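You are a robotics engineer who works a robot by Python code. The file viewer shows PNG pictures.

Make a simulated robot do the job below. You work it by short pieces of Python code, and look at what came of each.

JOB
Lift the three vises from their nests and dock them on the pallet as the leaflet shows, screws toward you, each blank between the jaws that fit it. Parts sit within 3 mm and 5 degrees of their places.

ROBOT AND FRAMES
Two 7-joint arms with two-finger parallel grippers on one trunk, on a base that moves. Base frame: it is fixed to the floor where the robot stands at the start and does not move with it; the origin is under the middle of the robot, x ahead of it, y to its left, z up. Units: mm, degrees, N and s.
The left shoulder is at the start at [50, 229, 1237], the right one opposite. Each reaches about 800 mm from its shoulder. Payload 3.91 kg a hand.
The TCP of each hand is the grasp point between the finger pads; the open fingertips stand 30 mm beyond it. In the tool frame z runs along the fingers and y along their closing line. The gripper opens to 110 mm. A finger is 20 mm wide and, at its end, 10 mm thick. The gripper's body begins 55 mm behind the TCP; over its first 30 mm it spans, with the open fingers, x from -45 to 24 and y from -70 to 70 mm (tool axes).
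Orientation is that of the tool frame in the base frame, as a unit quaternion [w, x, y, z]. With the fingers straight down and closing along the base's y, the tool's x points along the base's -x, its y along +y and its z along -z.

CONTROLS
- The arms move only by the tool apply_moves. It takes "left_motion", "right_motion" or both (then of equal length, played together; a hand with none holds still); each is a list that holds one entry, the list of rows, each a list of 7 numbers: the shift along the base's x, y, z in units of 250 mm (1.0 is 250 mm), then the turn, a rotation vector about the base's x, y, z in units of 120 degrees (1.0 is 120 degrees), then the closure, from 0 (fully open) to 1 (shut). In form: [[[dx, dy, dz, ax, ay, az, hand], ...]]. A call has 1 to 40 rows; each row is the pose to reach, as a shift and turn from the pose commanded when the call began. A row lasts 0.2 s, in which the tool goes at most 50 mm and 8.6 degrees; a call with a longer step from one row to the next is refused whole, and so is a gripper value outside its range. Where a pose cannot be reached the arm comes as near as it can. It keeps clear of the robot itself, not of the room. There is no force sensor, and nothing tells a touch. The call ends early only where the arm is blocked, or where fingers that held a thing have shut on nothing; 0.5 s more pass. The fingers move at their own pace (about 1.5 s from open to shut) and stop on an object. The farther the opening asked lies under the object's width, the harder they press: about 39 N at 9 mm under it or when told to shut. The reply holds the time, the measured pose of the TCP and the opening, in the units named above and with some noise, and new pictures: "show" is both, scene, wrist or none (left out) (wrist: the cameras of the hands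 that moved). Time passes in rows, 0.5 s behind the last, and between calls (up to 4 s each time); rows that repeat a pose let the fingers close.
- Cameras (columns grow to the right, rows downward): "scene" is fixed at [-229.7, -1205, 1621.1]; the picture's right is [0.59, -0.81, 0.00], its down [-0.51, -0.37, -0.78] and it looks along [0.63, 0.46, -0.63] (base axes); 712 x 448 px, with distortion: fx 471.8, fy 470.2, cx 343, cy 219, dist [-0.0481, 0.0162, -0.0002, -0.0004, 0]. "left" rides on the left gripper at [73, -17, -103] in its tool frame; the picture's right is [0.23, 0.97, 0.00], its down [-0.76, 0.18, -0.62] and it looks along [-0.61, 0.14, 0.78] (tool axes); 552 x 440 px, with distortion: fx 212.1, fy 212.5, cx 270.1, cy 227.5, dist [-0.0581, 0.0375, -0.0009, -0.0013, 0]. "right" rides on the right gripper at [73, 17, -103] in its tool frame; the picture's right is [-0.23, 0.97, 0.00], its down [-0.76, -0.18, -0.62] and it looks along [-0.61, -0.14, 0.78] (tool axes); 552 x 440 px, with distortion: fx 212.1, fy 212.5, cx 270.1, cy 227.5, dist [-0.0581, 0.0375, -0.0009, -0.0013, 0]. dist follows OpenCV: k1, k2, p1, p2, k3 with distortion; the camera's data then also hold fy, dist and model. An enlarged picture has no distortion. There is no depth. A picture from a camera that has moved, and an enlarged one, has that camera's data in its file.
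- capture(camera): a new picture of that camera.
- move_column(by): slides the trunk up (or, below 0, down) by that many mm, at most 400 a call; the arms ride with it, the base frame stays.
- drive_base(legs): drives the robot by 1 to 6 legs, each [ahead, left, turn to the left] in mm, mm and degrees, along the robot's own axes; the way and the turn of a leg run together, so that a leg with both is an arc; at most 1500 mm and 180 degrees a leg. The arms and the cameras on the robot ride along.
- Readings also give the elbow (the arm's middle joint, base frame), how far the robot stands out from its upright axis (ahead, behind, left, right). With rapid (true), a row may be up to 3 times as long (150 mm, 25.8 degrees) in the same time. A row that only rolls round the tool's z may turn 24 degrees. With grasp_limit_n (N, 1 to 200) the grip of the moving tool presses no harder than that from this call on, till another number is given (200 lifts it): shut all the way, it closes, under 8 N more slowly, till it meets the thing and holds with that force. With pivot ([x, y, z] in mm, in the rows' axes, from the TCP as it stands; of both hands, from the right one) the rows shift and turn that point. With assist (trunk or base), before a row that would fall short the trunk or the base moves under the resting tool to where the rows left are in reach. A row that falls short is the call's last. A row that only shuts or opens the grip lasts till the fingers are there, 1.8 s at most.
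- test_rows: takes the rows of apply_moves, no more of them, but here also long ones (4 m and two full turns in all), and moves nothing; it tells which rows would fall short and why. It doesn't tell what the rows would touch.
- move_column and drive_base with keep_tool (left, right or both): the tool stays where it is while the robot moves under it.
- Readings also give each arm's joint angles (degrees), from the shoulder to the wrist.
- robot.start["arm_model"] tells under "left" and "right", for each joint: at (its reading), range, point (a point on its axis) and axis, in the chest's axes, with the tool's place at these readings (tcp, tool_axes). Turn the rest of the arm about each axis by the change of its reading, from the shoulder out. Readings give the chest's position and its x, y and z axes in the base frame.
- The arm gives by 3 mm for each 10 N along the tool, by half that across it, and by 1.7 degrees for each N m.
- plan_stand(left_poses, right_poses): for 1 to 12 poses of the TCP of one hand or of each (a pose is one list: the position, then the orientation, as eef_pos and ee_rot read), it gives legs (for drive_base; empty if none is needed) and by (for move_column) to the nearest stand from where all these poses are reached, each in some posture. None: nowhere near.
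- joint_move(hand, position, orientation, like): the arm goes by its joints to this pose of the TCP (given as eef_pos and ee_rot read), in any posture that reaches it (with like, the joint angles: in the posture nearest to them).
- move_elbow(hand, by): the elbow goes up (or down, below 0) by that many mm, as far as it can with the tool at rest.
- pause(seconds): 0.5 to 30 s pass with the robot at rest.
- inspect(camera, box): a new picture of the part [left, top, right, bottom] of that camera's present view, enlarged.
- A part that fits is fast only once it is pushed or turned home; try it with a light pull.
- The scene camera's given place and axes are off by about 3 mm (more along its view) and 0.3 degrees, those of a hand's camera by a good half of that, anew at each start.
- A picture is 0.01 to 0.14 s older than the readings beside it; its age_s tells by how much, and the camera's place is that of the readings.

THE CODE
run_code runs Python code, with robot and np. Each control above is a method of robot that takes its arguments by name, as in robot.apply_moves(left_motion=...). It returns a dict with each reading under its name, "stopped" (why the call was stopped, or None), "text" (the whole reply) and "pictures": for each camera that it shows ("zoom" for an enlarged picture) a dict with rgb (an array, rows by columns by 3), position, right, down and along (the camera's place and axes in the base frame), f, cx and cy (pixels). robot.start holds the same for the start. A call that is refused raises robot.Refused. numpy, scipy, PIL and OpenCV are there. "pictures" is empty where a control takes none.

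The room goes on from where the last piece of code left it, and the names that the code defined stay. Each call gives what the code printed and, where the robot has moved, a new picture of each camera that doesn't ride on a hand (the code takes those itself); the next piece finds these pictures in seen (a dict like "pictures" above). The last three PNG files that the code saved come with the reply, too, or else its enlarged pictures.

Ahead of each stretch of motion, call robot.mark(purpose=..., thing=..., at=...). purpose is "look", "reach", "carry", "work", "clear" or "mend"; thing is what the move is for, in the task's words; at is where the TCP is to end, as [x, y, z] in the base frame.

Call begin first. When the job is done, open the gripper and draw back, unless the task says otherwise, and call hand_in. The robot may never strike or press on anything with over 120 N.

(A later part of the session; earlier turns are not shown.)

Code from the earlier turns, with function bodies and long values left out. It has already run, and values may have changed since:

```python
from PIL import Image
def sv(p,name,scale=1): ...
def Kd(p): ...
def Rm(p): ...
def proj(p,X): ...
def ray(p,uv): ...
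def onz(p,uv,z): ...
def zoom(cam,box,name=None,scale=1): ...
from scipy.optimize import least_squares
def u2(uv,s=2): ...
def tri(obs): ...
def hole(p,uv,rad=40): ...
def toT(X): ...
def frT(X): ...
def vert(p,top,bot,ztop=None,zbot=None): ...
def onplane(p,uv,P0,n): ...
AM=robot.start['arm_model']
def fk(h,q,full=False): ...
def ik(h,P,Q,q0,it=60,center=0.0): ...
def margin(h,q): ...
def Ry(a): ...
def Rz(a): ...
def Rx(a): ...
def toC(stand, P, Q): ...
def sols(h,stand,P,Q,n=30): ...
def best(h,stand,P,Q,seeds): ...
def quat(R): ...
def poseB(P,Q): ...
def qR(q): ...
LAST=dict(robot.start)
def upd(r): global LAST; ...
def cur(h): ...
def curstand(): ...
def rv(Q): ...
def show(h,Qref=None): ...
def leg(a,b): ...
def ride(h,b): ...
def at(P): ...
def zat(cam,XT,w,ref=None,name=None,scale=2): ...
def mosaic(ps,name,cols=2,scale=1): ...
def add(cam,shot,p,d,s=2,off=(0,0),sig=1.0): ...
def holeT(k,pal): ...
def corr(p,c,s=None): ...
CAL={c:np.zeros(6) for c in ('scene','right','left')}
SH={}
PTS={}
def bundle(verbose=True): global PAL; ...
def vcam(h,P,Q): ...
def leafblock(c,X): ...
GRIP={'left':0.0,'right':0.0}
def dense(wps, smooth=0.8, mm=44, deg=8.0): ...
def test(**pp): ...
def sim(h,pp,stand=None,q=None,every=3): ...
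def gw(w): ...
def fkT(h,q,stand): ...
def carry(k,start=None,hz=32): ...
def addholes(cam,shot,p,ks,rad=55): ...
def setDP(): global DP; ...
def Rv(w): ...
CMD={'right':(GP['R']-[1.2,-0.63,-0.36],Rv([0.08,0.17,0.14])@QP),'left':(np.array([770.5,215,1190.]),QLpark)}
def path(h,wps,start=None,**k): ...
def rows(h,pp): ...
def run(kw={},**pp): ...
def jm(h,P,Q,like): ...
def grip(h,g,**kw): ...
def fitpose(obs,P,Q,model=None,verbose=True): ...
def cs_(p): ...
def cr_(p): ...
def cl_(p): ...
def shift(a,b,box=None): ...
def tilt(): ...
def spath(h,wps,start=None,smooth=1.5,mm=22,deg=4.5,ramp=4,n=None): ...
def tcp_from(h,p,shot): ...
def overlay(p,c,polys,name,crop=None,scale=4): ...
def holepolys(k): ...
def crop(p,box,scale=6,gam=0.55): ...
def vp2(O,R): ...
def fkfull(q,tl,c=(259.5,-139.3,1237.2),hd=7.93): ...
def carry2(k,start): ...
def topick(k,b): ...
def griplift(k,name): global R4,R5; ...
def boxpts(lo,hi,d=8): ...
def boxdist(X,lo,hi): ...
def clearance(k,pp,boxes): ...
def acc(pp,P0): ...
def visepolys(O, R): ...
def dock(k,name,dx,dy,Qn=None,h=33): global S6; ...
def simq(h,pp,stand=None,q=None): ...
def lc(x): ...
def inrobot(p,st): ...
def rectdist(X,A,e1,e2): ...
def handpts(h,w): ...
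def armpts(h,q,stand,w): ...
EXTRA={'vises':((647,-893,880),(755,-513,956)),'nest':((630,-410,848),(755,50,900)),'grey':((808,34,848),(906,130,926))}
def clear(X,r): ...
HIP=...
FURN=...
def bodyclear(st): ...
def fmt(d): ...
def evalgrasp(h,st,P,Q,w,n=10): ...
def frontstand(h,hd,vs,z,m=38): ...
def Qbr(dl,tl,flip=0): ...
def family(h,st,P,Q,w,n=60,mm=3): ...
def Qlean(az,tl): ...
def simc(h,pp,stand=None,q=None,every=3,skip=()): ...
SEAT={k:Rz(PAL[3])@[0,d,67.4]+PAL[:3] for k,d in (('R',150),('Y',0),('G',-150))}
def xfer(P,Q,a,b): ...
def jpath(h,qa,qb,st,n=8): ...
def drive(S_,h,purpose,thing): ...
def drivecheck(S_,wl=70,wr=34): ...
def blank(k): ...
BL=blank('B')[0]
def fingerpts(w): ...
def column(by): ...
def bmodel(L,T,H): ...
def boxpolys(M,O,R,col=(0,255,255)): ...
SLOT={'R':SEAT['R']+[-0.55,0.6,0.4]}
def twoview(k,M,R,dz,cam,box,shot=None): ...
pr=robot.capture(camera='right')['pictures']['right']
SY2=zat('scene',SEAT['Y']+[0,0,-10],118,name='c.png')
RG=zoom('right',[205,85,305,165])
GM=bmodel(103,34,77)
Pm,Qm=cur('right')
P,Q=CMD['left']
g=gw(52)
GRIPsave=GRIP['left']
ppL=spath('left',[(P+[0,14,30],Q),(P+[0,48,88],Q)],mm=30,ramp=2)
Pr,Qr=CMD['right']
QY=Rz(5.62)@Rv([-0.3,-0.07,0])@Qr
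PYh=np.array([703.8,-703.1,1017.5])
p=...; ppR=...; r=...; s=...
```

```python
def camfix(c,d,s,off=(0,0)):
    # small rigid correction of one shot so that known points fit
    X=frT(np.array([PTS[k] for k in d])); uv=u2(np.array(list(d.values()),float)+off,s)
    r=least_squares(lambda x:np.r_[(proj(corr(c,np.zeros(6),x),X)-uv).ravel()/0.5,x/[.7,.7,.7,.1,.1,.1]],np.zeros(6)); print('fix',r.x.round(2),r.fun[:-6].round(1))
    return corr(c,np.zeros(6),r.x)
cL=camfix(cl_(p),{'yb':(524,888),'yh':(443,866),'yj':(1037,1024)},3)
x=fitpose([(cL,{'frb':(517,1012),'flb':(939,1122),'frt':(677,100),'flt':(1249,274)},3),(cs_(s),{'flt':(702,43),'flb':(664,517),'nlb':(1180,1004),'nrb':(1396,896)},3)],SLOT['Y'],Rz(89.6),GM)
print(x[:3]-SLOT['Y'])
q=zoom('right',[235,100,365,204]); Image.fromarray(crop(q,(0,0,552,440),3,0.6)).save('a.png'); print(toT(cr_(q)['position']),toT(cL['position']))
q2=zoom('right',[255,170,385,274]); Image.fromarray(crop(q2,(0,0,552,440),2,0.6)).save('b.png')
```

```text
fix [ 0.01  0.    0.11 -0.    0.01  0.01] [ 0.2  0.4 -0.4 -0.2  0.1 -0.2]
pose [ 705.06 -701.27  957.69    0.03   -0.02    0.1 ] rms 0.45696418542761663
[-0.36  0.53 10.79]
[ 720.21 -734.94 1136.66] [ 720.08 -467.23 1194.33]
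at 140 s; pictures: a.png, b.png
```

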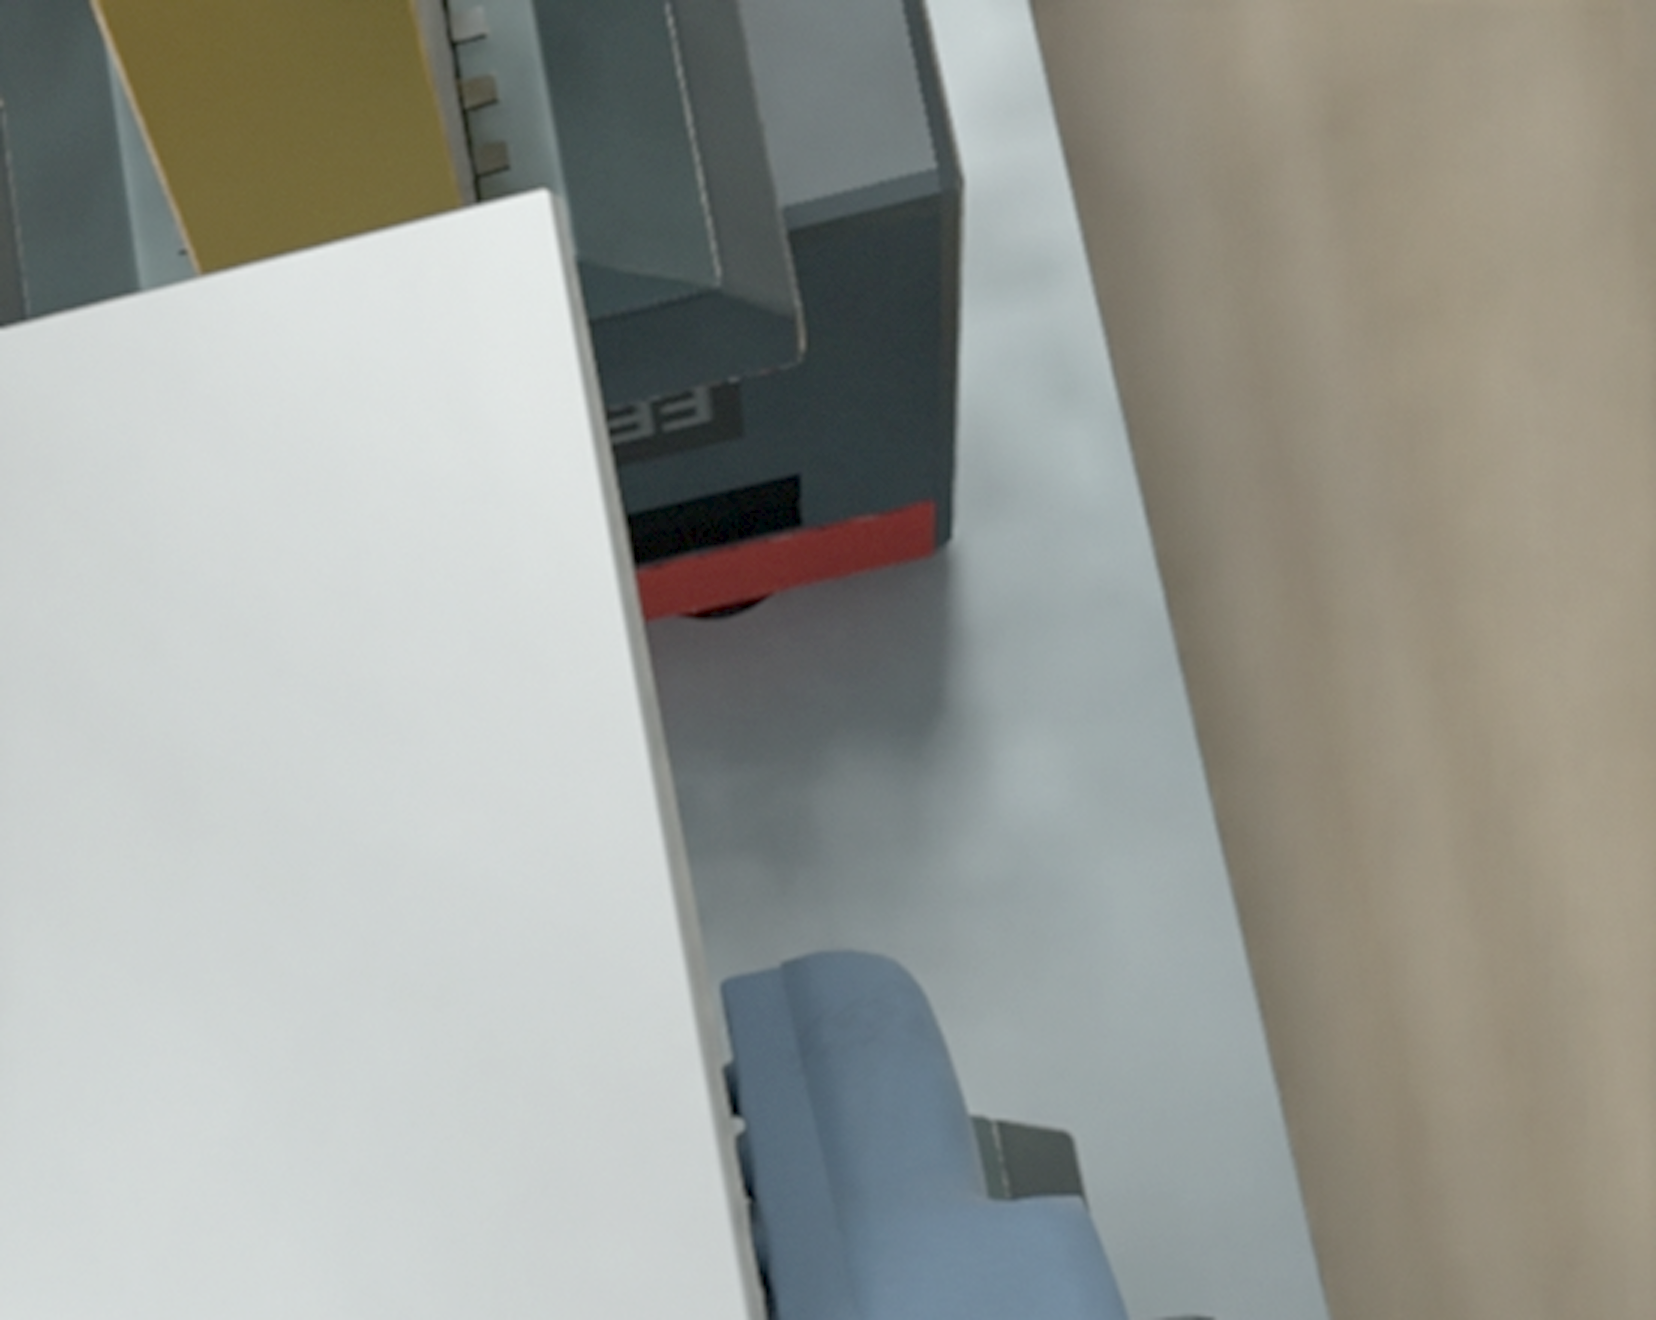

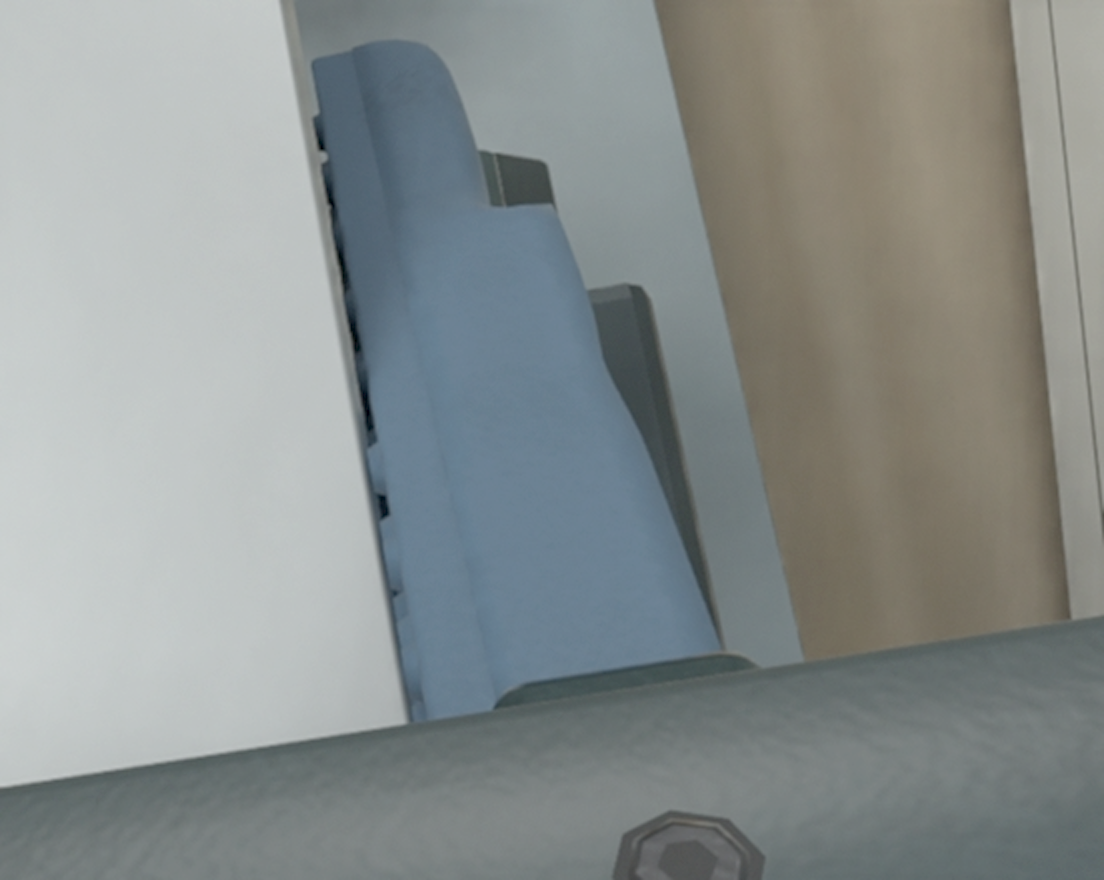

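```python
P,Q=CMD['right']; Q2=Rz(-0.1)@Q; d=np.array([0.33,-0.4,0])
pp=[(P+d+[0,0,-z],Q2,1) for z in (0.7,2,3.5,5,6.5)]
r=run(right=pp); print(r['stopped'],tilt())
def yview(dz):
    s=zat('scene',SLOT['Y']+[0,0,20],130); overlay(s,cs_(s),boxpolys(GM,SLOT['Y']+[0,0,dz],Rz(89.6+180)),'a.png',(150,0,560,448),2)
    p=zat('left',SLOT['Y']+[0,20,20],100); overlay(p,cl_(p),boxpolys(GM,SLOT['Y']+[0,0,dz],Rz(89.6)),'b.png',None,2); return s,p
s,p=yview(4.3)
```

```text
right T [ 702.61 -704.71 1010.7 ] ('roterr', array([-0.09, -0.04,  0.31])) w 34.0 q [ 116.9   45.9 -122.9  110.9  -31.7   36.1  -62.1] elbow [  527. -1076.  1223.] stand [ 277.66 -632.08   -1.09 1129.9 ] t 141.5
   off aim [-1.52 -1.21 -0.3 ]
["right joints allow a turn about the tool's z of: [260.0, -130.0]"]
None [ 0.57 -0.1 ]
at 142 s; pictures: scene, a.png, b.png
```

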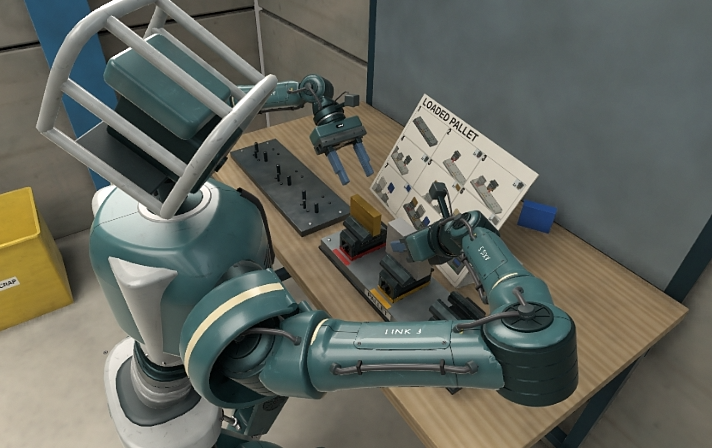

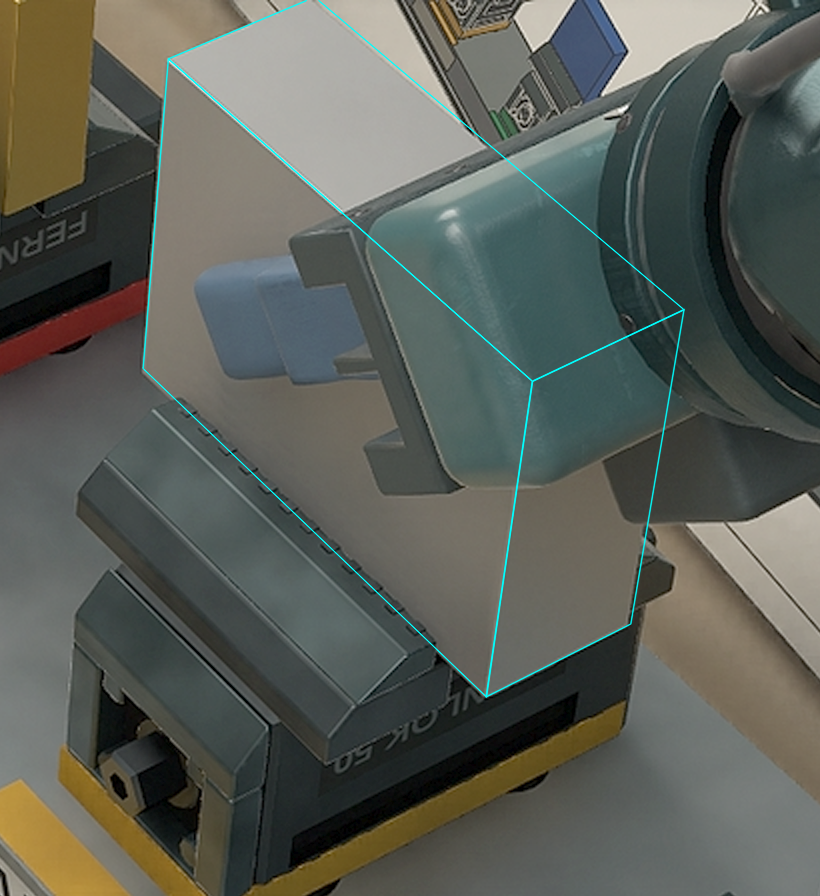

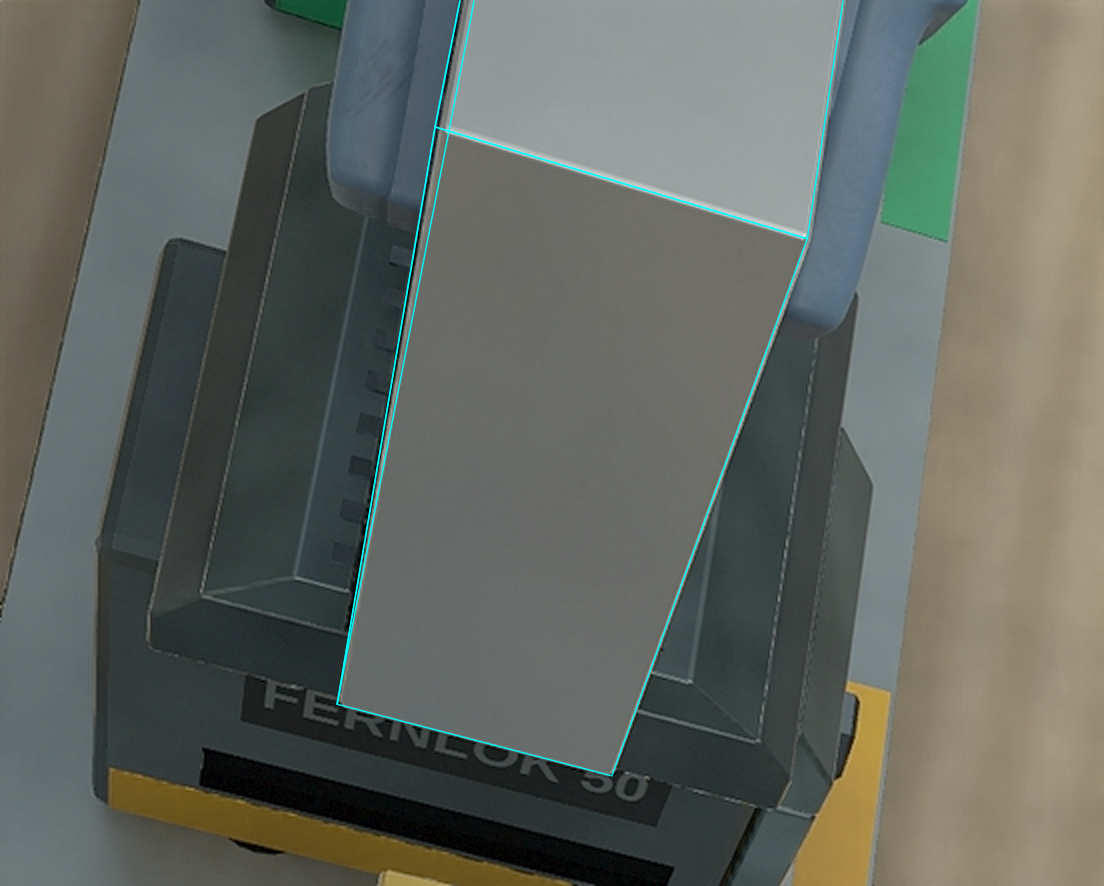

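```python
P,Q=CMD['right']
pp=[(P+[0,0,-d],Q,1) for d in (1.2,2.8,4.3,5.6,6.6)]
r=run(right=pp); print(r['stopped'],tilt()); s,p=yview(0)
```

```text
right T [ 702.74 -703.92 1008.9 ] ('roterr', array([0.14, 0.11, 0.28])) w 34.0 q [ 116.2   45.9 -122.8  110.6  -31.7   36.1  -62.4] elbow [  530. -1076.  1221.] stand [ 276.39 -633.53   -1.09 1129.4 ] t 142.7
   off aim [-1.39 -0.42  4.5 ]
["right joints allow a turn about the tool's z of: [260.0, -130.0]"]
None [-0.22  0.02]
at 143 s; pictures: scene, a.png, b.png
```

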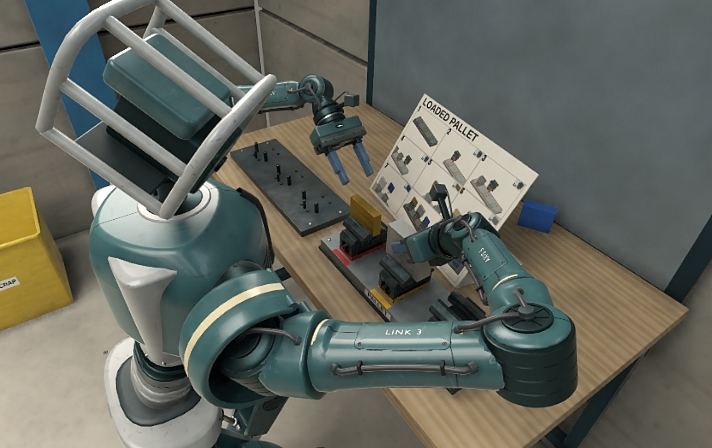

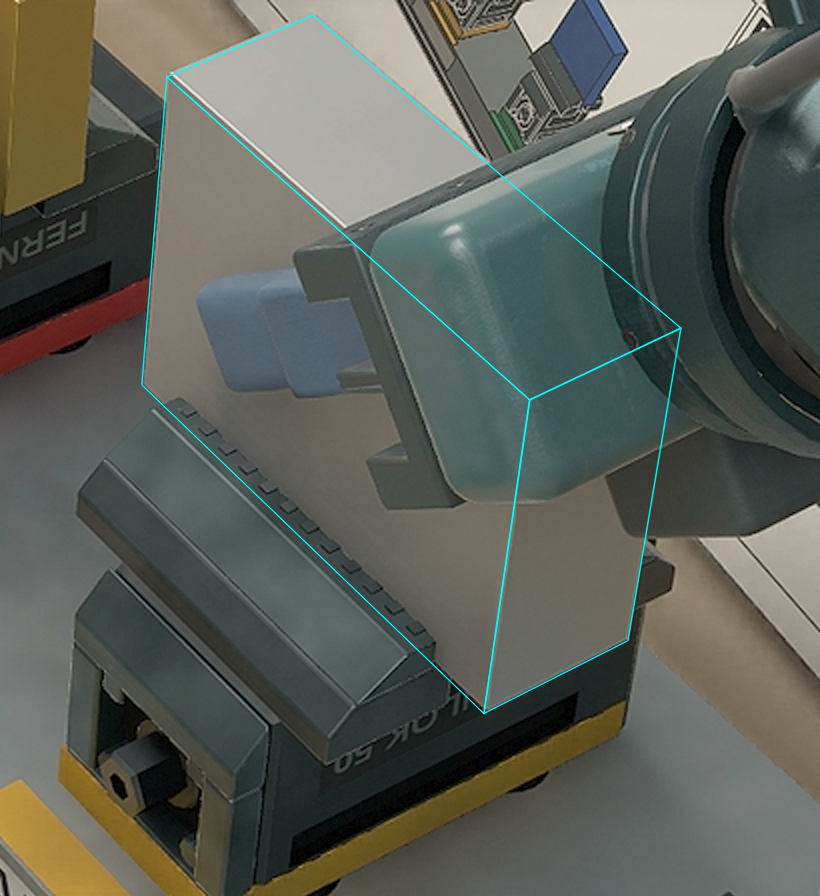

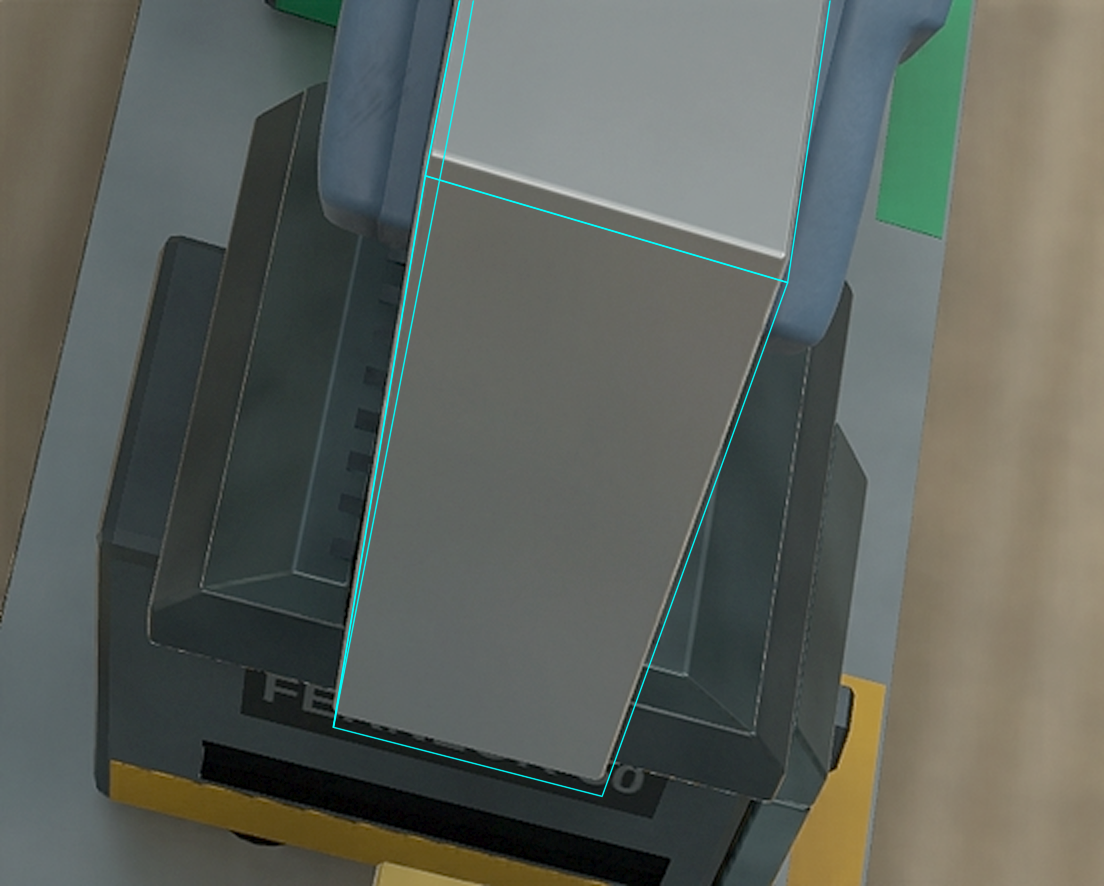

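```python
cL=camfix(cl_(p),{'yb':(347,586),'yh':(295,572),'yj':(688,676)},2)
x=fitpose([(cL,{'frb':(335,713),'flb':(604,782),'frt':(428,152),'flt':(789,259)},2),(cs_(s),{'flt':(469,73),'flb':(443,383),'nlb':(786,711),'nrb':(928,638)},2)],SLOT['Y'],Rz(89.6),GM); print(x[:3]-SLOT['Y'])
print(LAST['text'])
print([ (j['range']) for j in robot.start['arm_model']['right']['joints']] if 'joints' in robot.start['arm_model']['right'] else robot.start['arm_model']['right'])
SB=zat('scene',BL+[0,0,-30],118,name='a.png')
```

```text
fix [-0.1   0.32 -0.16  0.04  0.02  0.  ] [ 1.2  0.8 -1.1 -0.3 -0.  -0.4]
pose [ 705.22 -702.35  947.97    0.08    0.13    0.04] rms 0.3800264896532967
[-0.2  -0.55  1.07]
clock: 142.7
left_eef_pos: [475.0, -719.7, 1076.6]
left_ee_rot: [-0.354, -0.513, 0.744, -0.24]
left_width: 52.0
left_joint angles: [85.7, 61.5, -72.1, 110.5, -53.6, 65.1, -43.1]
left_elbow: [415.9, -314.5, 1123.0]
right_eef_pos: [403.8, -909.0, 1008.9]
right_ee_rot: [-0.238, 0.749, 0.512, 0.348]
right_width: 34.0
right_joint angles: [116.2, 45.9, -122.8, 110.6, -31.7, 36.1, -62.4]
right_elbow: [109.1, -1194.9, 1221.2]
right joints allow a turn about the tool's z of: [260.0, -130.0]
trunk travel left (down, up): [-349.0, 154.0]
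robot x, y, heading: [33.2, -689.3, -22.3]
stands out: [485.0, 295.0, 560.0, 511.0]
chest position: [31.0, -690.5, 1129.4]
chest axes: [[0.9266, -0.3761, 0.0002], [0.3761, 0.9266, 0.0], [-0.0002, 0.0001, 1.0]]
{'at': [31.75, 107.13, -0.17, 134.57, -56.13, 101.44, -136.89], 'range': [[-66.0, 170.0], [-23.0, 147.0], [-147.0, 147.0], [2.0, 144.0], [-164.0, 164.0], [-115.0, 115.0], [-172.0, 172.0]], 'point': [[50.0, -164.6, 0.0], [50.0, -229.0, 0.0], [35.6, -317.9, 23.3], [19.0, -525.3, 88.1], [97.4, -474.6, 118.0], [243.4, -337.9, 158.3], [243.4, -337.9, 103.3]], 'axis': [[0.0, -1.0, 0.0], [-0.8503, 0.0, -0.5263], [-0.155, -0.9557, 0.2504], [-0.5004, 0.2945, 0.8142], [0.7156, 0.67, 0.1974], [-0.6835, 0.7299, 0.0004], [-0.001, -0.0004, -1.0]], 'slides': [False, False, False, False, False, False, False], 'tcp': [243.2, -338.0, -31.7], 'tool_axes': [[-1.0, -0.0001, 0.001], [-0.0001, 1.0, -0.0004], [-0.001, -0.0004, -1.0]]}
at 143 s; pictures: a.png
```

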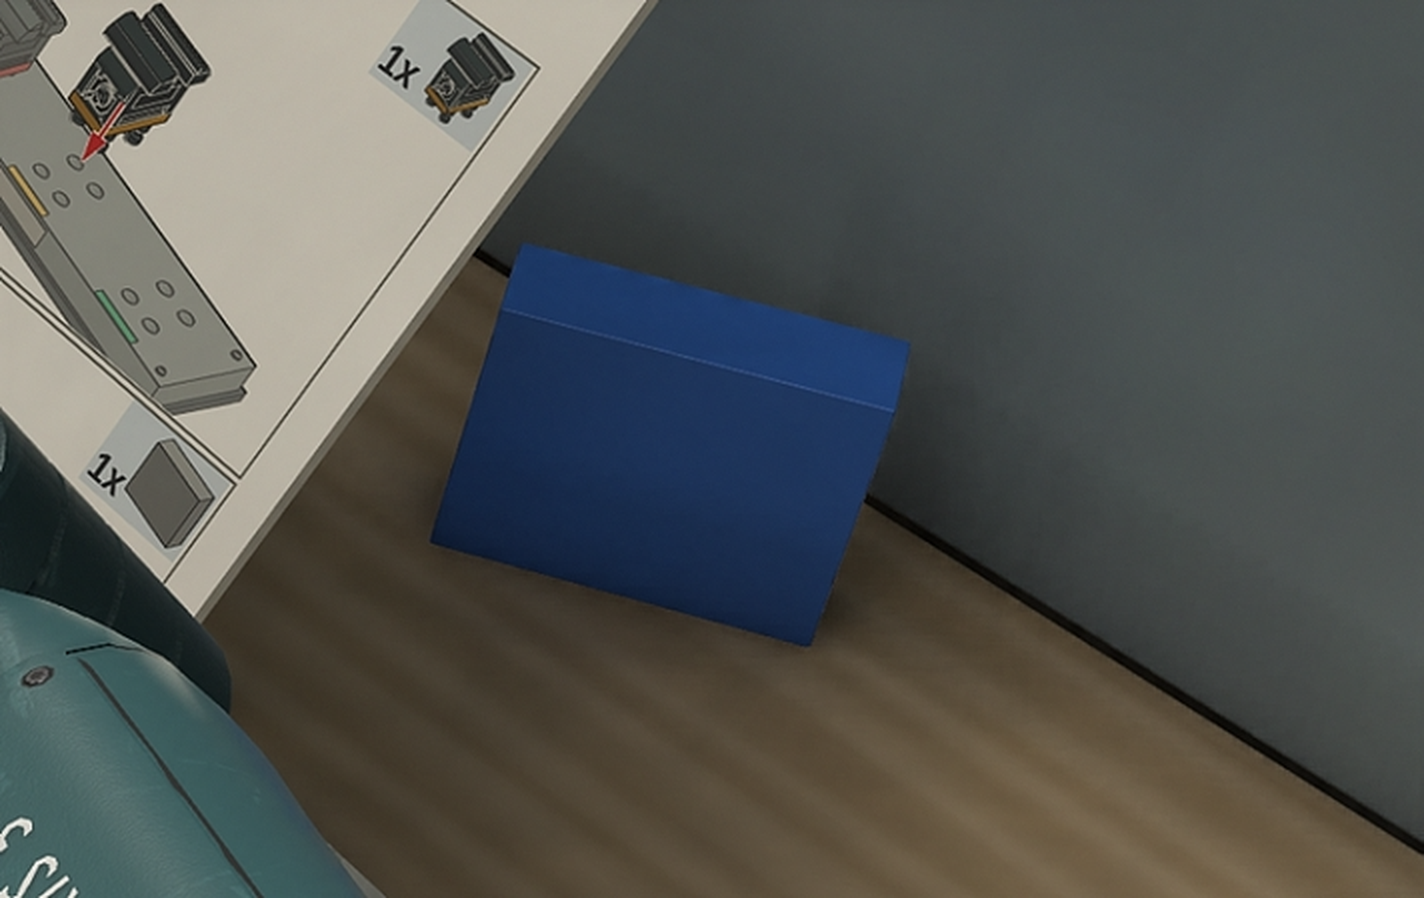

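```python
EXTRA['grey']=((687,-755,948),(723,-650,1026))
UM=bmodel(79.2,26.4,64.3)
# f = end toward -v/+u, l = side toward the wall
x=fitpose([(cs_(SB),{'nlt':(524,243),'flt':(911,344),'nrt':(500,309),'frt':(895,411),'nrb':(430,542),'frb':(811,647)},2)],BL-[0,0,64.3],Rz(-59.2),UM)
print(HIP.min(0),HIP.max(0),FURN)
for tl in (50,55,60,65):
    Q=Qlean(30.8,tl); P=BL+[0,0,-17]-10*Q[:,2]*[1,1,0]
    for st in [frontstand('right',hd,vs,1129.5) for hd in (10,20,30) for vs in (-930,-980)]:
        fam=family('right',st,P,Q,98,n=30,mm=8)
        o=[(round(min(v for k,v in c.items() if k not in('wall','table'))),q.round().astype(int).tolist(),int(e[2])) for q,c,e in fam if q[2]<-80 and abs(q[4])<90]
        o.sort(key=lambda t:t[2])
        print(tl,np.array(st),[(a,c,b[2]) for a,b,c in o], max(o)[1] if o else None)
```

```text
pose [1138.91 -699.78  850.47   -0.11   -0.47   -0.62] rms 0.39228713316282
[-210. -178.  100.] [160. 178. 840.] [((535, -1068, 790), (1205, 162, 850)), ((578, 100, 0), (628, 150, 800)), ((1130, 100, 0), (1205, 150, 800)), ((578, 100, 150), (1205, 150, 210)), ((575, -1050, 0), (625, -995, 800)), ((1130, -1055, 0), (1205, -1000, 800)), ((575, -1055, 150), (1205, -995, 210))]
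50 [ 413. -713.   10. 1130.] [(11, 1094, -101), (6, 1152, -129)] [84, 23, -101, 62, 62, -30, -142]
50 [ 412. -763.   10. 1130.] [(13, 1074, -93), (7, 1146, -130)] [80, 15, -93, 55, 58, -34, -144]
50 [ 387. -732.   20. 1130.] [(14, 1080, -93), (6, 1163, -134), (4, 1171, -138)] [79, 35, -93, 66, 56, -34, -141]
50 [ 387. -782.   20. 1130.] [(15, 1074, -91), (13, 1100, -104), (8, 1153, -132), (7, 1161, -136)] [79, 27, -91, 60, 54, -36, -140]
50 [ 366. -757.   30. 1130.] [(16, 1072, -86), (11, 1141, -122), (8, 1162, -134)] [75, 47, -86, 70, 52, -36, -139]
50 [ 366. -807.   30. 1130.] [(17, 1066, -85), (12, 1137, -122), (10, 1154, -131)] [75, 38, -85, 64, 50, -38, -138]
55 [ 413. -713.   10. 1130.] [(15, 1083, -99), (11, 1132, -121), (6, 1167, -139)] [81, 25, -99, 65, 50, -27, -133]
55 [ 412. -763.   10. 1130.] [(17, 1054, -87), (11, 1133, -125), (11, 1137, -127), (8, 1156, -137)] [75, 17, -87, 58, 46, -32, -139]
55 [ 387. -732.   20. 1130.] [(17, 1069, -91), (13, 1131, -120), (10, 1154, -131)] [77, 37, -91, 69, 46, -30, -134]
55 [ 387. -782.   20. 1130.] [(18, 1072, -94), (14, 1131, -122), (11, 1150, -132)] [79, 29, -94, 63, 45, -31, -130]
55 [ 366. -757.   30. 1130.] [(19, 1073, -89), (14, 1132, -120), (14, 1134, -121)] [75, 48, -89, 73, 43, -31, -129]
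55 [ 366. -807.   30. 1130.] [(21, 1054, -82), (15, 1132, -122), (15, 1132, -122)] [72, 40, -82, 67, 40, -35, -132]
60 [ 413. -713.   10. 1130.] [(20, 1050, -88), (18, 1096, -108), (13, 1144, -130)] [74, 27, -88, 67, 37, -27, -131]
60 [ 412. -763.   10. 1130.] [(18, 1105, -114), (14, 1142, -132)] [87, 16, -114, 61, 34, -21, -103]
60 [ 387. -732.   20. 1130.] [(21, 1067, -93), (19, 1104, -111), (16, 1134, -125), (16, 1136, -125)] [76, 38, -93, 71, 33, -26, -121]
60 [ 387. -782.   20. 1130.] [(23, 1056, -89), (20, 1100, -110), (17, 1133, -126)] [75, 30, -89, 65, 32, -29, -122]
60 [ 366. -757.   30. 1130.] [(23, 1059, -85), (20, 1109, -111), (19, 1118, -116), (19, 1121, -118)] [71, 49, -85, 74, 31, -29, -121]
60 [ 366. -807.   30. 1130.] [(25, 1048, -82), (21, 1109, -113), (20, 1120, -119)] [70, 41, -82, 69, 30, -32, -122]
65 [ 413. -713.   10. 1130.] [(24, 1064, -98), (22, 1099, -113), (19, 1124, -124)] [77, 28, -98, 69, 20, -22, -108]
65 [ 412. -763.   10. 1130.] [(24, 1066, -100), (22, 1110, -120), (20, 1122, -126), (18, 1140, -135)] [79, 19, -100, 62, 20, -23, -104]
65 [ 387. -732.   20. 1130.] [(24, 1034, -81), (24, 1068, -97), (23, 1103, -114), (22, 1116, -119), (17, 1152, -137)] [77, 39, -97, 72, 17, -24, -103]
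65 [ 387. -782.   20. 1130.] [(24, 1070, -99), (23, 1116, -121), (19, 1147, -137)] [78, 30, -99, 66, 17, -25, -100]
65 [ 366. -757.   30. 1130.] [(24, 1052, -84), (24, 1085, -102), (24, 1106, -113), (24, 1112, -116), (20, 1150, -136)] [88, 47, -116, 76, 6, -24, -78]
65 [ 366. -807.   30. 1130.] [(24, 1085, -105), (24, 1107, -115)] [87, 39, -115, 70, 11, -26, -80]
at 143 s; pictures: none, as the robot has not moved
```

```python
STB=(387.,-760.,20.,1129.5); print(bodyclear(STB))
TL=62; QB=Qlean(30.5,TL); PB=BL+[0,0,-17]-10*QB[:,2]*[1,1,0]; print(PB)
P,Q=CMD['right']; g1=gw(64); g2=gw(98)
PA=np.array([690.,-940,1060]); QA=Qlean(20,TL-2)
GRIP['right']=g1
ppA=spath('right',[(P+[0,-22,32],Q,g1),(P+[0,-75,66],Q,g1),(np.array([698,-860,1075]),Qlean(58,55),gw(80)),(PA,QA,g2)],mm=36,deg=7,ramp=2)
GRIP['right']=g2
qA=simc('right',ppA,every=2)
A2=xfer(PA,QA,curstand(),STB); print(A2[0])
PH=PB-62*QB[:,2]+[4,-6,22]
ppB=spath('right',[(np.array([1025,-835,1000.]),Qlean(36,TL)),(PH,QB),(PB,QB)],start=A2,mm=30,deg=6,ramp=2)
qB=simc('right',ppB,stand=STB,q=qA,every=1)
GRIP['right']=1
```

```text
38.467577555786065
[1134.01 -702.22  895.5 ]
0 [ 704. -711. 1011.] [ 117.   47. -123.  111.  -32.   37.  -62.] m 24 e 0.0 elb [  524. -1081.  1221.] {'vises': 28, 'grey': 13}
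2 [ 704. -762. 1053.] [ 124.   55. -124.  111.  -31.   45.  -61.] m 23 e 0.0 elb [  481. -1113.  1225.] {'grey': 14}
4 [ 701. -815. 1071.] [ 133.   67. -129.  116.  -37.   44.  -51.] m 18 e 0.0 elb [  425. -1144.  1213.] {'grey': 42}
6 [ 699. -850. 1073.] [ 142.   76. -137.  122.  -51.   39.  -35.] m 10 e 0.0 elb [  381. -1162.  1190.] {}
8 [ 696. -881. 1071.] [ 151.   86. -143.  128.  -71.   39.  -14.] m 4 e 0.0 elb [  346. -1172.  1151.] {}
10 [ 693. -909. 1066.] [ 153.   96. -142.  134.  -93.   44.    7.] m 5 e 0.0 elb [  322. -1173.  1105.] {}
12 [ 690. -936. 1061.] [ 152.  102. -140.  138. -110.   49.   24.] m 6 e 0.0 elb [  305. -1169.  1075.] {}
13 [ 690. -940. 1060.] [ 152.  103. -140.  139. -112.   50.   26.] m 5 e 0.0 elb [  303. -1168.  1071.] {}
min {'vises': 28, 'brass': 86, 'grey': 13}
[ 883.18 -897.1  1060.1 ]
0 [ 890. -894. 1057.] [ 152.  101. -142.  138. -114.   48.   28.] m 5 e 0.0 elb [  610. -1249.  1080.] {}
1 [ 911. -885. 1048.] [ 146.   93. -142.  134. -119.   41.   35.] m 5 e 0.0 elb [  627. -1246.  1116.] {'leaf': 58}
2 [ 934. -875. 1038.] [ 144.   85. -146.  130. -126.   34.   45.] m 1 e 0.0 elb [  650. -1236.  1149.] {'leaf': 42}
3 [ 957. -864. 1028.] [ 140.   78. -146.  125. -134.   29.   56.] m 1 e 0.0 elb [  673. -1220.  1177.] {'leaf': 41}
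4 [ 980. -853. 1018.] [ 133.   72. -143.  121. -142.   26.   66.] m 4 e 0.0 elb [  696. -1201.  1191.] {'leaf': 40}
5 [1002. -840. 1008.] [ 126.   67. -139.  116. -148.   25.   74.] m 8 e 0.0 elb [  718. -1182.  1195.] {'leaf': 41}
6 [1022. -825.  997.] [ 119.   63. -134.  111. -152.   25.   80.] m 12 e 0.0 elb [  738. -1162.  1193.] {'leaf': 38}
7 [1040. -808.  986.] [ 114.   58. -131.  107. -155.   26.   84.] m 9 e 0.0 elb [  757. -1141.  1189.] {'leaf': 39}
8 [1055. -788.  975.] [ 109.   53. -128.  102. -157.   27.   88.] m 7 e 0.0 elb [  773. -1118.  1182.] {'leaf': 32, 'strut': 52}
9 [1070. -769.  962.] [ 105.   49. -126.   97. -159.   28.   91.] m 5 e 0.0 elb [  788. -1094.  1175.] {'leaf': 30, 'strut': 43}
10 [1085. -750.  949.] [ 101.   44. -124.   91. -160.   28.   92.] m 4 e 0.0 elb [  800. -1070.  1165.] {'wall': 60, 'leaf': 11, 'strut': 34}
11 [1100. -733.  934.] [  98.   40. -123.   85. -160.   27.   94.] m 4 e 0.0 elb [  809. -1047.  1154.] {'wall': 45, 'leaf': 3, 'strut': 32, 'table': 60}
12 [1115. -718.  917.] [  95.   35. -122.   78. -161.   25.   95.] m 3 e 0.0 elb [  816. -1024.  1140.] {'wall': 30, 'leaf': 7, 'strut': 30, 'table': 43}
13 [1130. -706.  901.] [  91.   31. -121.   71. -161.   23.   96.] m 3 e 0.0 elb [  820. -1002.  1126.] {'wall': 16, 'leaf': 18, 'strut': 25, 'table': 27}
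14 [1134. -702.  895.] [  90.   30. -121.   68. -161.   22.   96.] m 3 e 0.0 elb [ 821. -995. 1121.] {'wall': 11, 'leaf': 19, 'strut': 25, 'table': 22}
min {'wall': 11, 'leaf': 3, 'strut': 25, 'table': 22, 'vises': 112}
at 143 s; pictures: none, as the robot has not moved
```

```python
def nullpush(h,q,P,Q,step=1.2):
    rg=np.array(AM[h]['range']); z=0.082*(rg[:,1]-rg[:,0])
    cost=lambda q:np.sum((np.maximum(0,z-np.minimum(q-rg[:,0],rg[:,1]-q))/z)**2)
    p,R,pts,axs=fk(h,q,True); J=np.vstack([np.cross(axs,p-pts).T/300,axs.T]); n=np.linalg.svd(J)[2][-1]
    best=min((cost(q+n*step*t),abs(t),t) for t in np.linspace(-1,1,9))[2]
    return ik(h,P,Q,q+n*step*best)[0]
def sim2(h,pp,stand=None,q=None,every=2,step=2.0,skip=()):
    stand=stand or curstand(); q=np.array(LAST[h+'_joint angles']) if q is None else q; mins={}
    for i,(P,Q,g) in enumerate(pp):
        pc=toC(stand,P,Q); q,e=ik(h,*pc,q)
        if step: q=nullpush(h,q,*pc,step)
        c=clear(*armpts(h,q,stand,110*(1-g)))
        if 'blue' not in skip: c['blue']=float(boxdist(((fingerpts(110*(1-g))@Q.T+P)-BL)@Rz(BAZ),(-39.6,-13.2,-64),(39.6,13.2,0)).min())
        for k,v in c.items(): mins[k]=min(mins.get(k,1e9),v)
        if every and (i%every==0 or i==len(pp)-1 or e>0.5): print(i,P.round(),q.round(),'m',round(margin(h,q)),'e',round(e,1),'elb',fkT(h,q,stand)[2][3].round(),{k:round(v) for k,v in c.items() if v<60 and k not in skip})
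    print('min',fmt(mins),q.round()); return q
BAZ=-59.4
TL=60; QB=Qlean(BAZ+90,TL); PB=BL+[0,0,-17]-10*QB[:,2]*[1,1,0]
P,Q=CMD['right']
PA=np.array([712.,-900,1065]); QA=Qlean(72,54)
GRIP['right']=g1
ppA=spath('right',[(P+[0,-22,30],Q,g1),(P+[0,-80,60],Q,g1),(PA,QA,g2)],mm=36,deg=7,ramp=2)
GRIP['right']=g2
A2=xfer(PA,QA,curstand(),STB); print(A2[0])
PH=np.array([1108.,-728,946]); QH=Qlean(43,66)
ppB=spath('right',[(np.array([1030,-830,1000.]),Qlean(62,62)),(PH,QH),(PB+[-5,-4,18],Qlean(34,62)),(PB,QB)],start=A2,mm=30,deg=6,ramp=2)
for stp in (2,0,6):
    qA=sim2('right',ppA,every=2*(stp==2),step=stp); qB=sim2('right',ppB,stand=STB,q=qA,every=1*(stp==2),step=stp)
GRIP['right']=1
```

```text
[ 889.32 -851.86 1065.1 ]
0 [ 704. -711. 1011.] [ 117.   47. -123.  111.  -32.   37.  -62.] m 24 e 0.0 elb [  524. -1082.  1220.] {'vises': 27, 'grey': 13}
2 [ 705. -763. 1046.] [ 122.   55. -123.  110.  -31.   46.  -63.] m 24 e 0.0 elb [  484. -1112.  1221.] {'grey': 15}
4 [ 707. -827. 1062.] [ 125.   66. -123.  110.  -34.   52.  -61.] m 24 e 0.0 elb [  438. -1143.  1200.] {'grey': 47}
6 [ 711. -890. 1065.] [ 126.   77. -123.  108.  -38.   55.  -59.] m 24 e 0.0 elb [  394. -1162.  1173.] {}
7 [ 712. -900. 1065.] [ 127.   78. -123.  108.  -38.   56.  -59.] m 24 e 0.0 elb [  388. -1164.  1169.] {}
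min {'vises': 27, 'brass': 87, 'grey': 13} [ 127.   78. -123.  108.  -38.   56.  -59.]
0 [ 896. -851. 1062.] [ 126.   78. -123.  107.  -38.   54.  -59.] m 24 e 0.0 elb [  684. -1214.  1169.] {'leaf': 51}
1 [ 919. -847. 1051.] [ 123.   76. -123.  106.  -39.   48.  -58.] m 24 e 0.0 elb [  690. -1210.  1169.] {}
2 [ 944. -843. 1040.] [ 120.   75. -123.  104.  -39.   42.  -57.] m 24 e 0.0 elb [  698. -1204.  1169.] {'leaf': 42}
3 [ 969. -839. 1028.] [ 117.   73. -123.  102.  -39.   35.  -56.] m 24 e 0.0 elb [  708. -1196.  1169.] {'leaf': 28}
4 [ 994. -833. 1016.] [ 114.   70. -123.   99.  -38.   29.  -55.] m 24 e 0.0 elb [  719. -1187.  1169.] {'leaf': 39}
5 [1018. -823. 1004.] [ 111.   67. -123.   97.  -38.   21.  -52.] m 24 e 0.0 elb [  733. -1173.  1168.] {'leaf': 52}
6 [1039. -809.  992.] [ 108.   62. -123.   94.  -39.   14.  -48.] m 24 e 0.0 elb [  749. -1156.  1168.] {'leaf': 59}
7 [1058. -791.  980.] [ 107.   57. -126.   92.  -40.    7.  -43.] m 21 e 0.0 elb [  766. -1133.  1172.] {'strut': 56}
8 [1075. -771.  968.] [ 108.   50. -131.   89.  -37.   -1.  -39.] m 16 e 0.0 elb [  782. -1103.  1180.] {'leaf': 59, 'strut': 52}
9 [1090. -752.  955.] [ 108.   43. -136.   85.  -32.   -7.  -37.] m 11 e 0.0 elb [  797. -1068.  1187.] {'wall': 47, 'leaf': 55, 'strut': 48, 'blue': 38}
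10 [1106. -733.  940.] [ 107.   35. -141.   81.  -25.  -12.  -36.] m 6 e 0.0 elb [  808. -1029.  1192.] {'wall': 34, 'leaf': 36, 'strut': 42, 'blue': 17}
11 [1120. -717.  921.] [ 106.   27. -146.   75.  -15.  -16.  -35.] m 1 e 0.0 elb [ 815. -986. 1192.] {'wall': 22, 'leaf': 25, 'strut': 41, 'table': 47, 'blue': 6}
12 [1131. -706.  902.] [ 103.   22. -145.   70.    3.  -17.  -47.] m 2 e 0.0 elb [ 819. -960. 1177.] {'wall': 14, 'leaf': 13, 'strut': 29, 'table': 27, 'blue': 8}
13 [1134. -702.  895.] [ 101.   21. -145.   68.    8.  -17.  -52.] m 2 e 0.0 elb [ 820. -953. 1171.] {'wall': 11, 'leaf': 11, 'strut': 27, 'table': 21, 'blue': 9}
min {'wall': 11, 'leaf': 11, 'strut': 27, 'table': 21, 'vises': 115, 'blue': 6} [ 101.   21. -145.   68.    8.  -17.  -52.]
min {'vises': 27, 'brass': 87, 'grey': 13} [ 131.   77. -128.  108.  -37.   55.  -60.]
min {'wall': 11, 'leaf': 11, 'strut': 27, 'table': 21, 'vises': 115, 'blue': 6} [ 101.   21. -144.   68.    9.  -17.  -53.]
min {'vises': 27, 'brass': 87, 'grey': 13} [ 126.   78. -122.  108.  -39.   56.  -59.]
min {'wall': 11, 'leaf': 12, 'strut': 27, 'table': 21, 'vises': 115, 'blue': 6} [ 100.   23. -140.   68.   13.  -17.  -61.]
at 143 s; pictures: none, as the robot has not moved
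```

```python
def variant(PA,az,tl,az2,tl2,every=0,stps=(1,3,6),W1=(1020,-845,1005.)):
    QA=Qlean(az,tl); P,Q=CMD['right']; GRIP['right']=g1
    ppA=spath('right',[(P+[0,-22,30],Q,g1),(P+[0,-80,60],Q,g1),(np.array(PA,float),QA,g2)],mm=36,deg=7,ramp=2)
    GRIP['right']=g2; A2=xfer(np.array(PA,float),QA,curstand(),STB)
    ppB=spath('right',[(np.array(W1),Qlean(az2,tl2)),(PH,QH),(PB+[-5,-4,18],Qlean(34,62)),(PB,QB)],start=A2,mm=24,deg=5,ramp=2); GRIP['right']=1
    print('==',PA,az,tl,az2,tl2,A2[0].round())
    for stp in stps:
        qA=sim2('right',ppA,every=every,step=stp); qB=sim2('right',ppB,stand=STB,q=qA,every=every,step=stp)
    return ppA
variant((715,-930,1065),35,54,45,58)
variant((715,-930,1065),25,50,42,55)
variant((730,-950,1050),25,45,42,52)
variant((730,-950,1050),15,50,38,55);
```

```text
== (715, -930, 1065) 35 54 45 58 [ 903. -879. 1065.]
min {'vises': 28, 'brass': 87, 'grey': 13} [ 143.   90. -133.  126.  -85.   44.    1.]
min {'wall': 11, 'leaf': 21, 'strut': 27, 'table': 21, 'vises': 100, 'blue': 6} [  78.   33.  -97.   68. -148.   27.   64.]
min {'vises': 28, 'brass': 87, 'grey': 13} [ 132.   90. -122.  126.  -85.   44.    1.]
min {'wall': 11, 'leaf': 22, 'strut': 27, 'table': 21, 'vises': 88, 'blue': 6} [  73.   34.  -86.   68. -147.   30.   55.]
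min {'vises': 28, 'brass': 87, 'grey': 13} [ 132.   90. -122.  126.  -85.   44.    1.]
min {'wall': 11, 'leaf': 22, 'strut': 27, 'table': 21, 'vises': 84, 'blue': 6} [  71.   33.  -84.   68. -147.   30.   53.]
== (715, -930, 1065) 25 50 42 55 [ 903. -879. 1065.]
min {'vises': 27, 'brass': 86, 'grey': 13} [ 149.   86. -138.  130.  -97.   49.   22.]
min {'wall': 11, 'leaf': 21, 'strut': 27, 'table': 21, 'vises': 103, 'blue': 6} [  80.   33. -100.   68. -148.   26.   67.]
min {'vises': 27, 'brass': 86, 'grey': 13} [ 134.   87. -122.  130.  -97.   50.   21.]
min {'wall': 11, 'leaf': 22, 'strut': 27, 'table': 21, 'vises': 91, 'blue': 6} [  74.   34.  -89.   68. -147.   29.   57.]
min {'vises': 27, 'brass': 86, 'grey': 13} [ 134.   87. -122.  130.  -97.   50.   21.]
min {'wall': 11, 'leaf': 22, 'strut': 27, 'table': 21, 'vises': 86, 'blue': 6} [  72.   33.  -86.   68. -147.   30.   54.]
== (730, -950, 1050) 25 45 42 52 [ 924. -892. 1050.]
min {'vises': 27, 'brass': 86, 'grey': 13} [ 147.   83. -139.  123.  -92.   49.   16.]
min {'wall': 11, 'leaf': 21, 'strut': 27, 'table': 21, 'vises': 103, 'blue': 6} [  80.   33. -100.   68. -148.   26.   66.]
min {'vises': 27, 'brass': 86, 'grey': 13} [ 132.   84. -123.  123.  -93.   52.   15.]
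min {'wall': 11, 'leaf': 22, 'strut': 27, 'table': 21, 'vises': 92, 'blue': 6} [  75.   34.  -90.   68. -147.   29.   58.]
min {'vises': 27, 'brass': 86, 'grey': 13} [ 131.   84. -122.  123.  -93.   52.   15.]
min {'wall': 11, 'leaf': 22, 'strut': 27, 'table': 21, 'vises': 90, 'blue': 6} [  74.   34.  -88.   68. -147.   29.   56.]
== (730, -950, 1050) 15 50 38 55 [ 924. -892. 1050.]
min {'vises': 28, 'brass': 87, 'grey': 13} [ 148.   84. -141.  129. -109.   49.   36.]
min {'wall': 11, 'leaf': 20, 'strut': 27, 'table': 21, 'vises': 108, 'blue': 6} [  83.   33. -105.   68. -149.   25.   71.]
min {'vises': 28, 'brass': 87, 'grey': 13} [ 130.   86. -122.  129. -109.   51.   35.]
min {'wall': 11, 'leaf': 22, 'strut': 27, 'table': 21, 'vises': 94, 'blue': 6} [  75.   34.  -91.   68. -147.   28.   59.]
min {'vises': 28, 'brass': 87, 'grey': 13} [ 130.   86. -122.  129. -109.   51.   35.]
min {'wall': 11, 'leaf': 22, 'strut': 27, 'table': 21, 'vises': 87, 'blue': 6} [  73.   34.  -86.   68. -147.   30.   55.]
at 143 s; pictures: none, as the robot has not moved
```

```python
ppA=variant((715,-930,1065),33,54,45,58,every=0,stps=(3,))
test(right=ppA)
robot.mark(purpose='clear',thing='grey blank',at=at(ppA[-1][0]))
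r=grip('right',g1); r=run(right=ppA); print(r['stopped'],tilt())
pr=robot.capture(camera='right')['pictures']['right']; sv(pr,'a.png',2)
RGV=zat('right',SEAT['G'],110); Image.fromarray(crop(RGV,(0,0,552,440),3,0.55)).save('b.png')
print(drivecheck(STB,52,98))
```

```text
== (715, -930, 1065) 33 54 45 58 [ 903. -879. 1065.]
min {'vises': 28, 'brass': 87, 'grey': 13} [ 133.   90. -123.  127.  -88.   44.    5.]
min {'wall': 11, 'leaf': 22, 'strut': 27, 'table': 21, 'vises': 88, 'blue': 6} [  73.   33.  -86.   68. -147.   30.   55.]
every row is in reach
right T [ 703.7 -702.8 1003.8] ('roterr', array([-0.11, -0.16, -0.03])) w 64.0 q [ 116.1   45.7 -123.2  111.   -32.3   35.1  -62.1] elbow [  531. -1076.  1221.] stand [ 276.58 -633.46   -1.09 1129.2 ] t 143.5
   off aim [-0.43  0.7  -0.6 ]
["right joints allow a turn about the tool's z of: [260.0, -130.0]"]
right T [ 713.96 -930.44 1066.8 ] ('roterr', array([-0.12, -0.3 ,  0.12])) w 96.2 q [ 132.4   90.7 -121.9  127.4  -87.8   44.6    4.4] elbow [  333. -1171.  1130.] stand [ 276.58 -633.46   -1.09 1129.  ] t 146.2
   off aim [-1.04 -0.44  1.8 ]
["right joints allow a turn about the tool's z of: [160.0, -170.0]"]
None [0. 0.]
[ 277. -633.   -1. 1129.] 188 {'vises': 93, 'brass': 43} {'vises': 84, 'grey': 114}
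[ 292. -652.    2. 1129.] 170 {'vises': 93, 'brass': 42} {'vises': 84, 'grey': 110}
[ 308. -670.    5. 1129.] 146 {'vises': 93, 'brass': 41} {'vises': 84, 'grey': 111}
[ 324. -688.    8. 1129.] 122 {'vises': 93, 'brass': 41} {'vises': 87, 'grey': 116}
[ 340. -706.   11. 1129.] 99 {'vises': 93, 'brass': 41} {'vises': 95}
[ 355. -724.   14. 1129.] 77 {'vises': 93, 'brass': 41} {'leaf': 111, 'vises': 108}
[ 371. -742.   17. 1129.] 56 {'vises': 93, 'brass': 41} {'leaf': 92}
[ 387. -760.   20. 1130.] 38 {'vises': 94, 'brass': 42} {'leaf': 75}
38.467577555786065
at 146 s; pictures: scene, a.png, b.png
```

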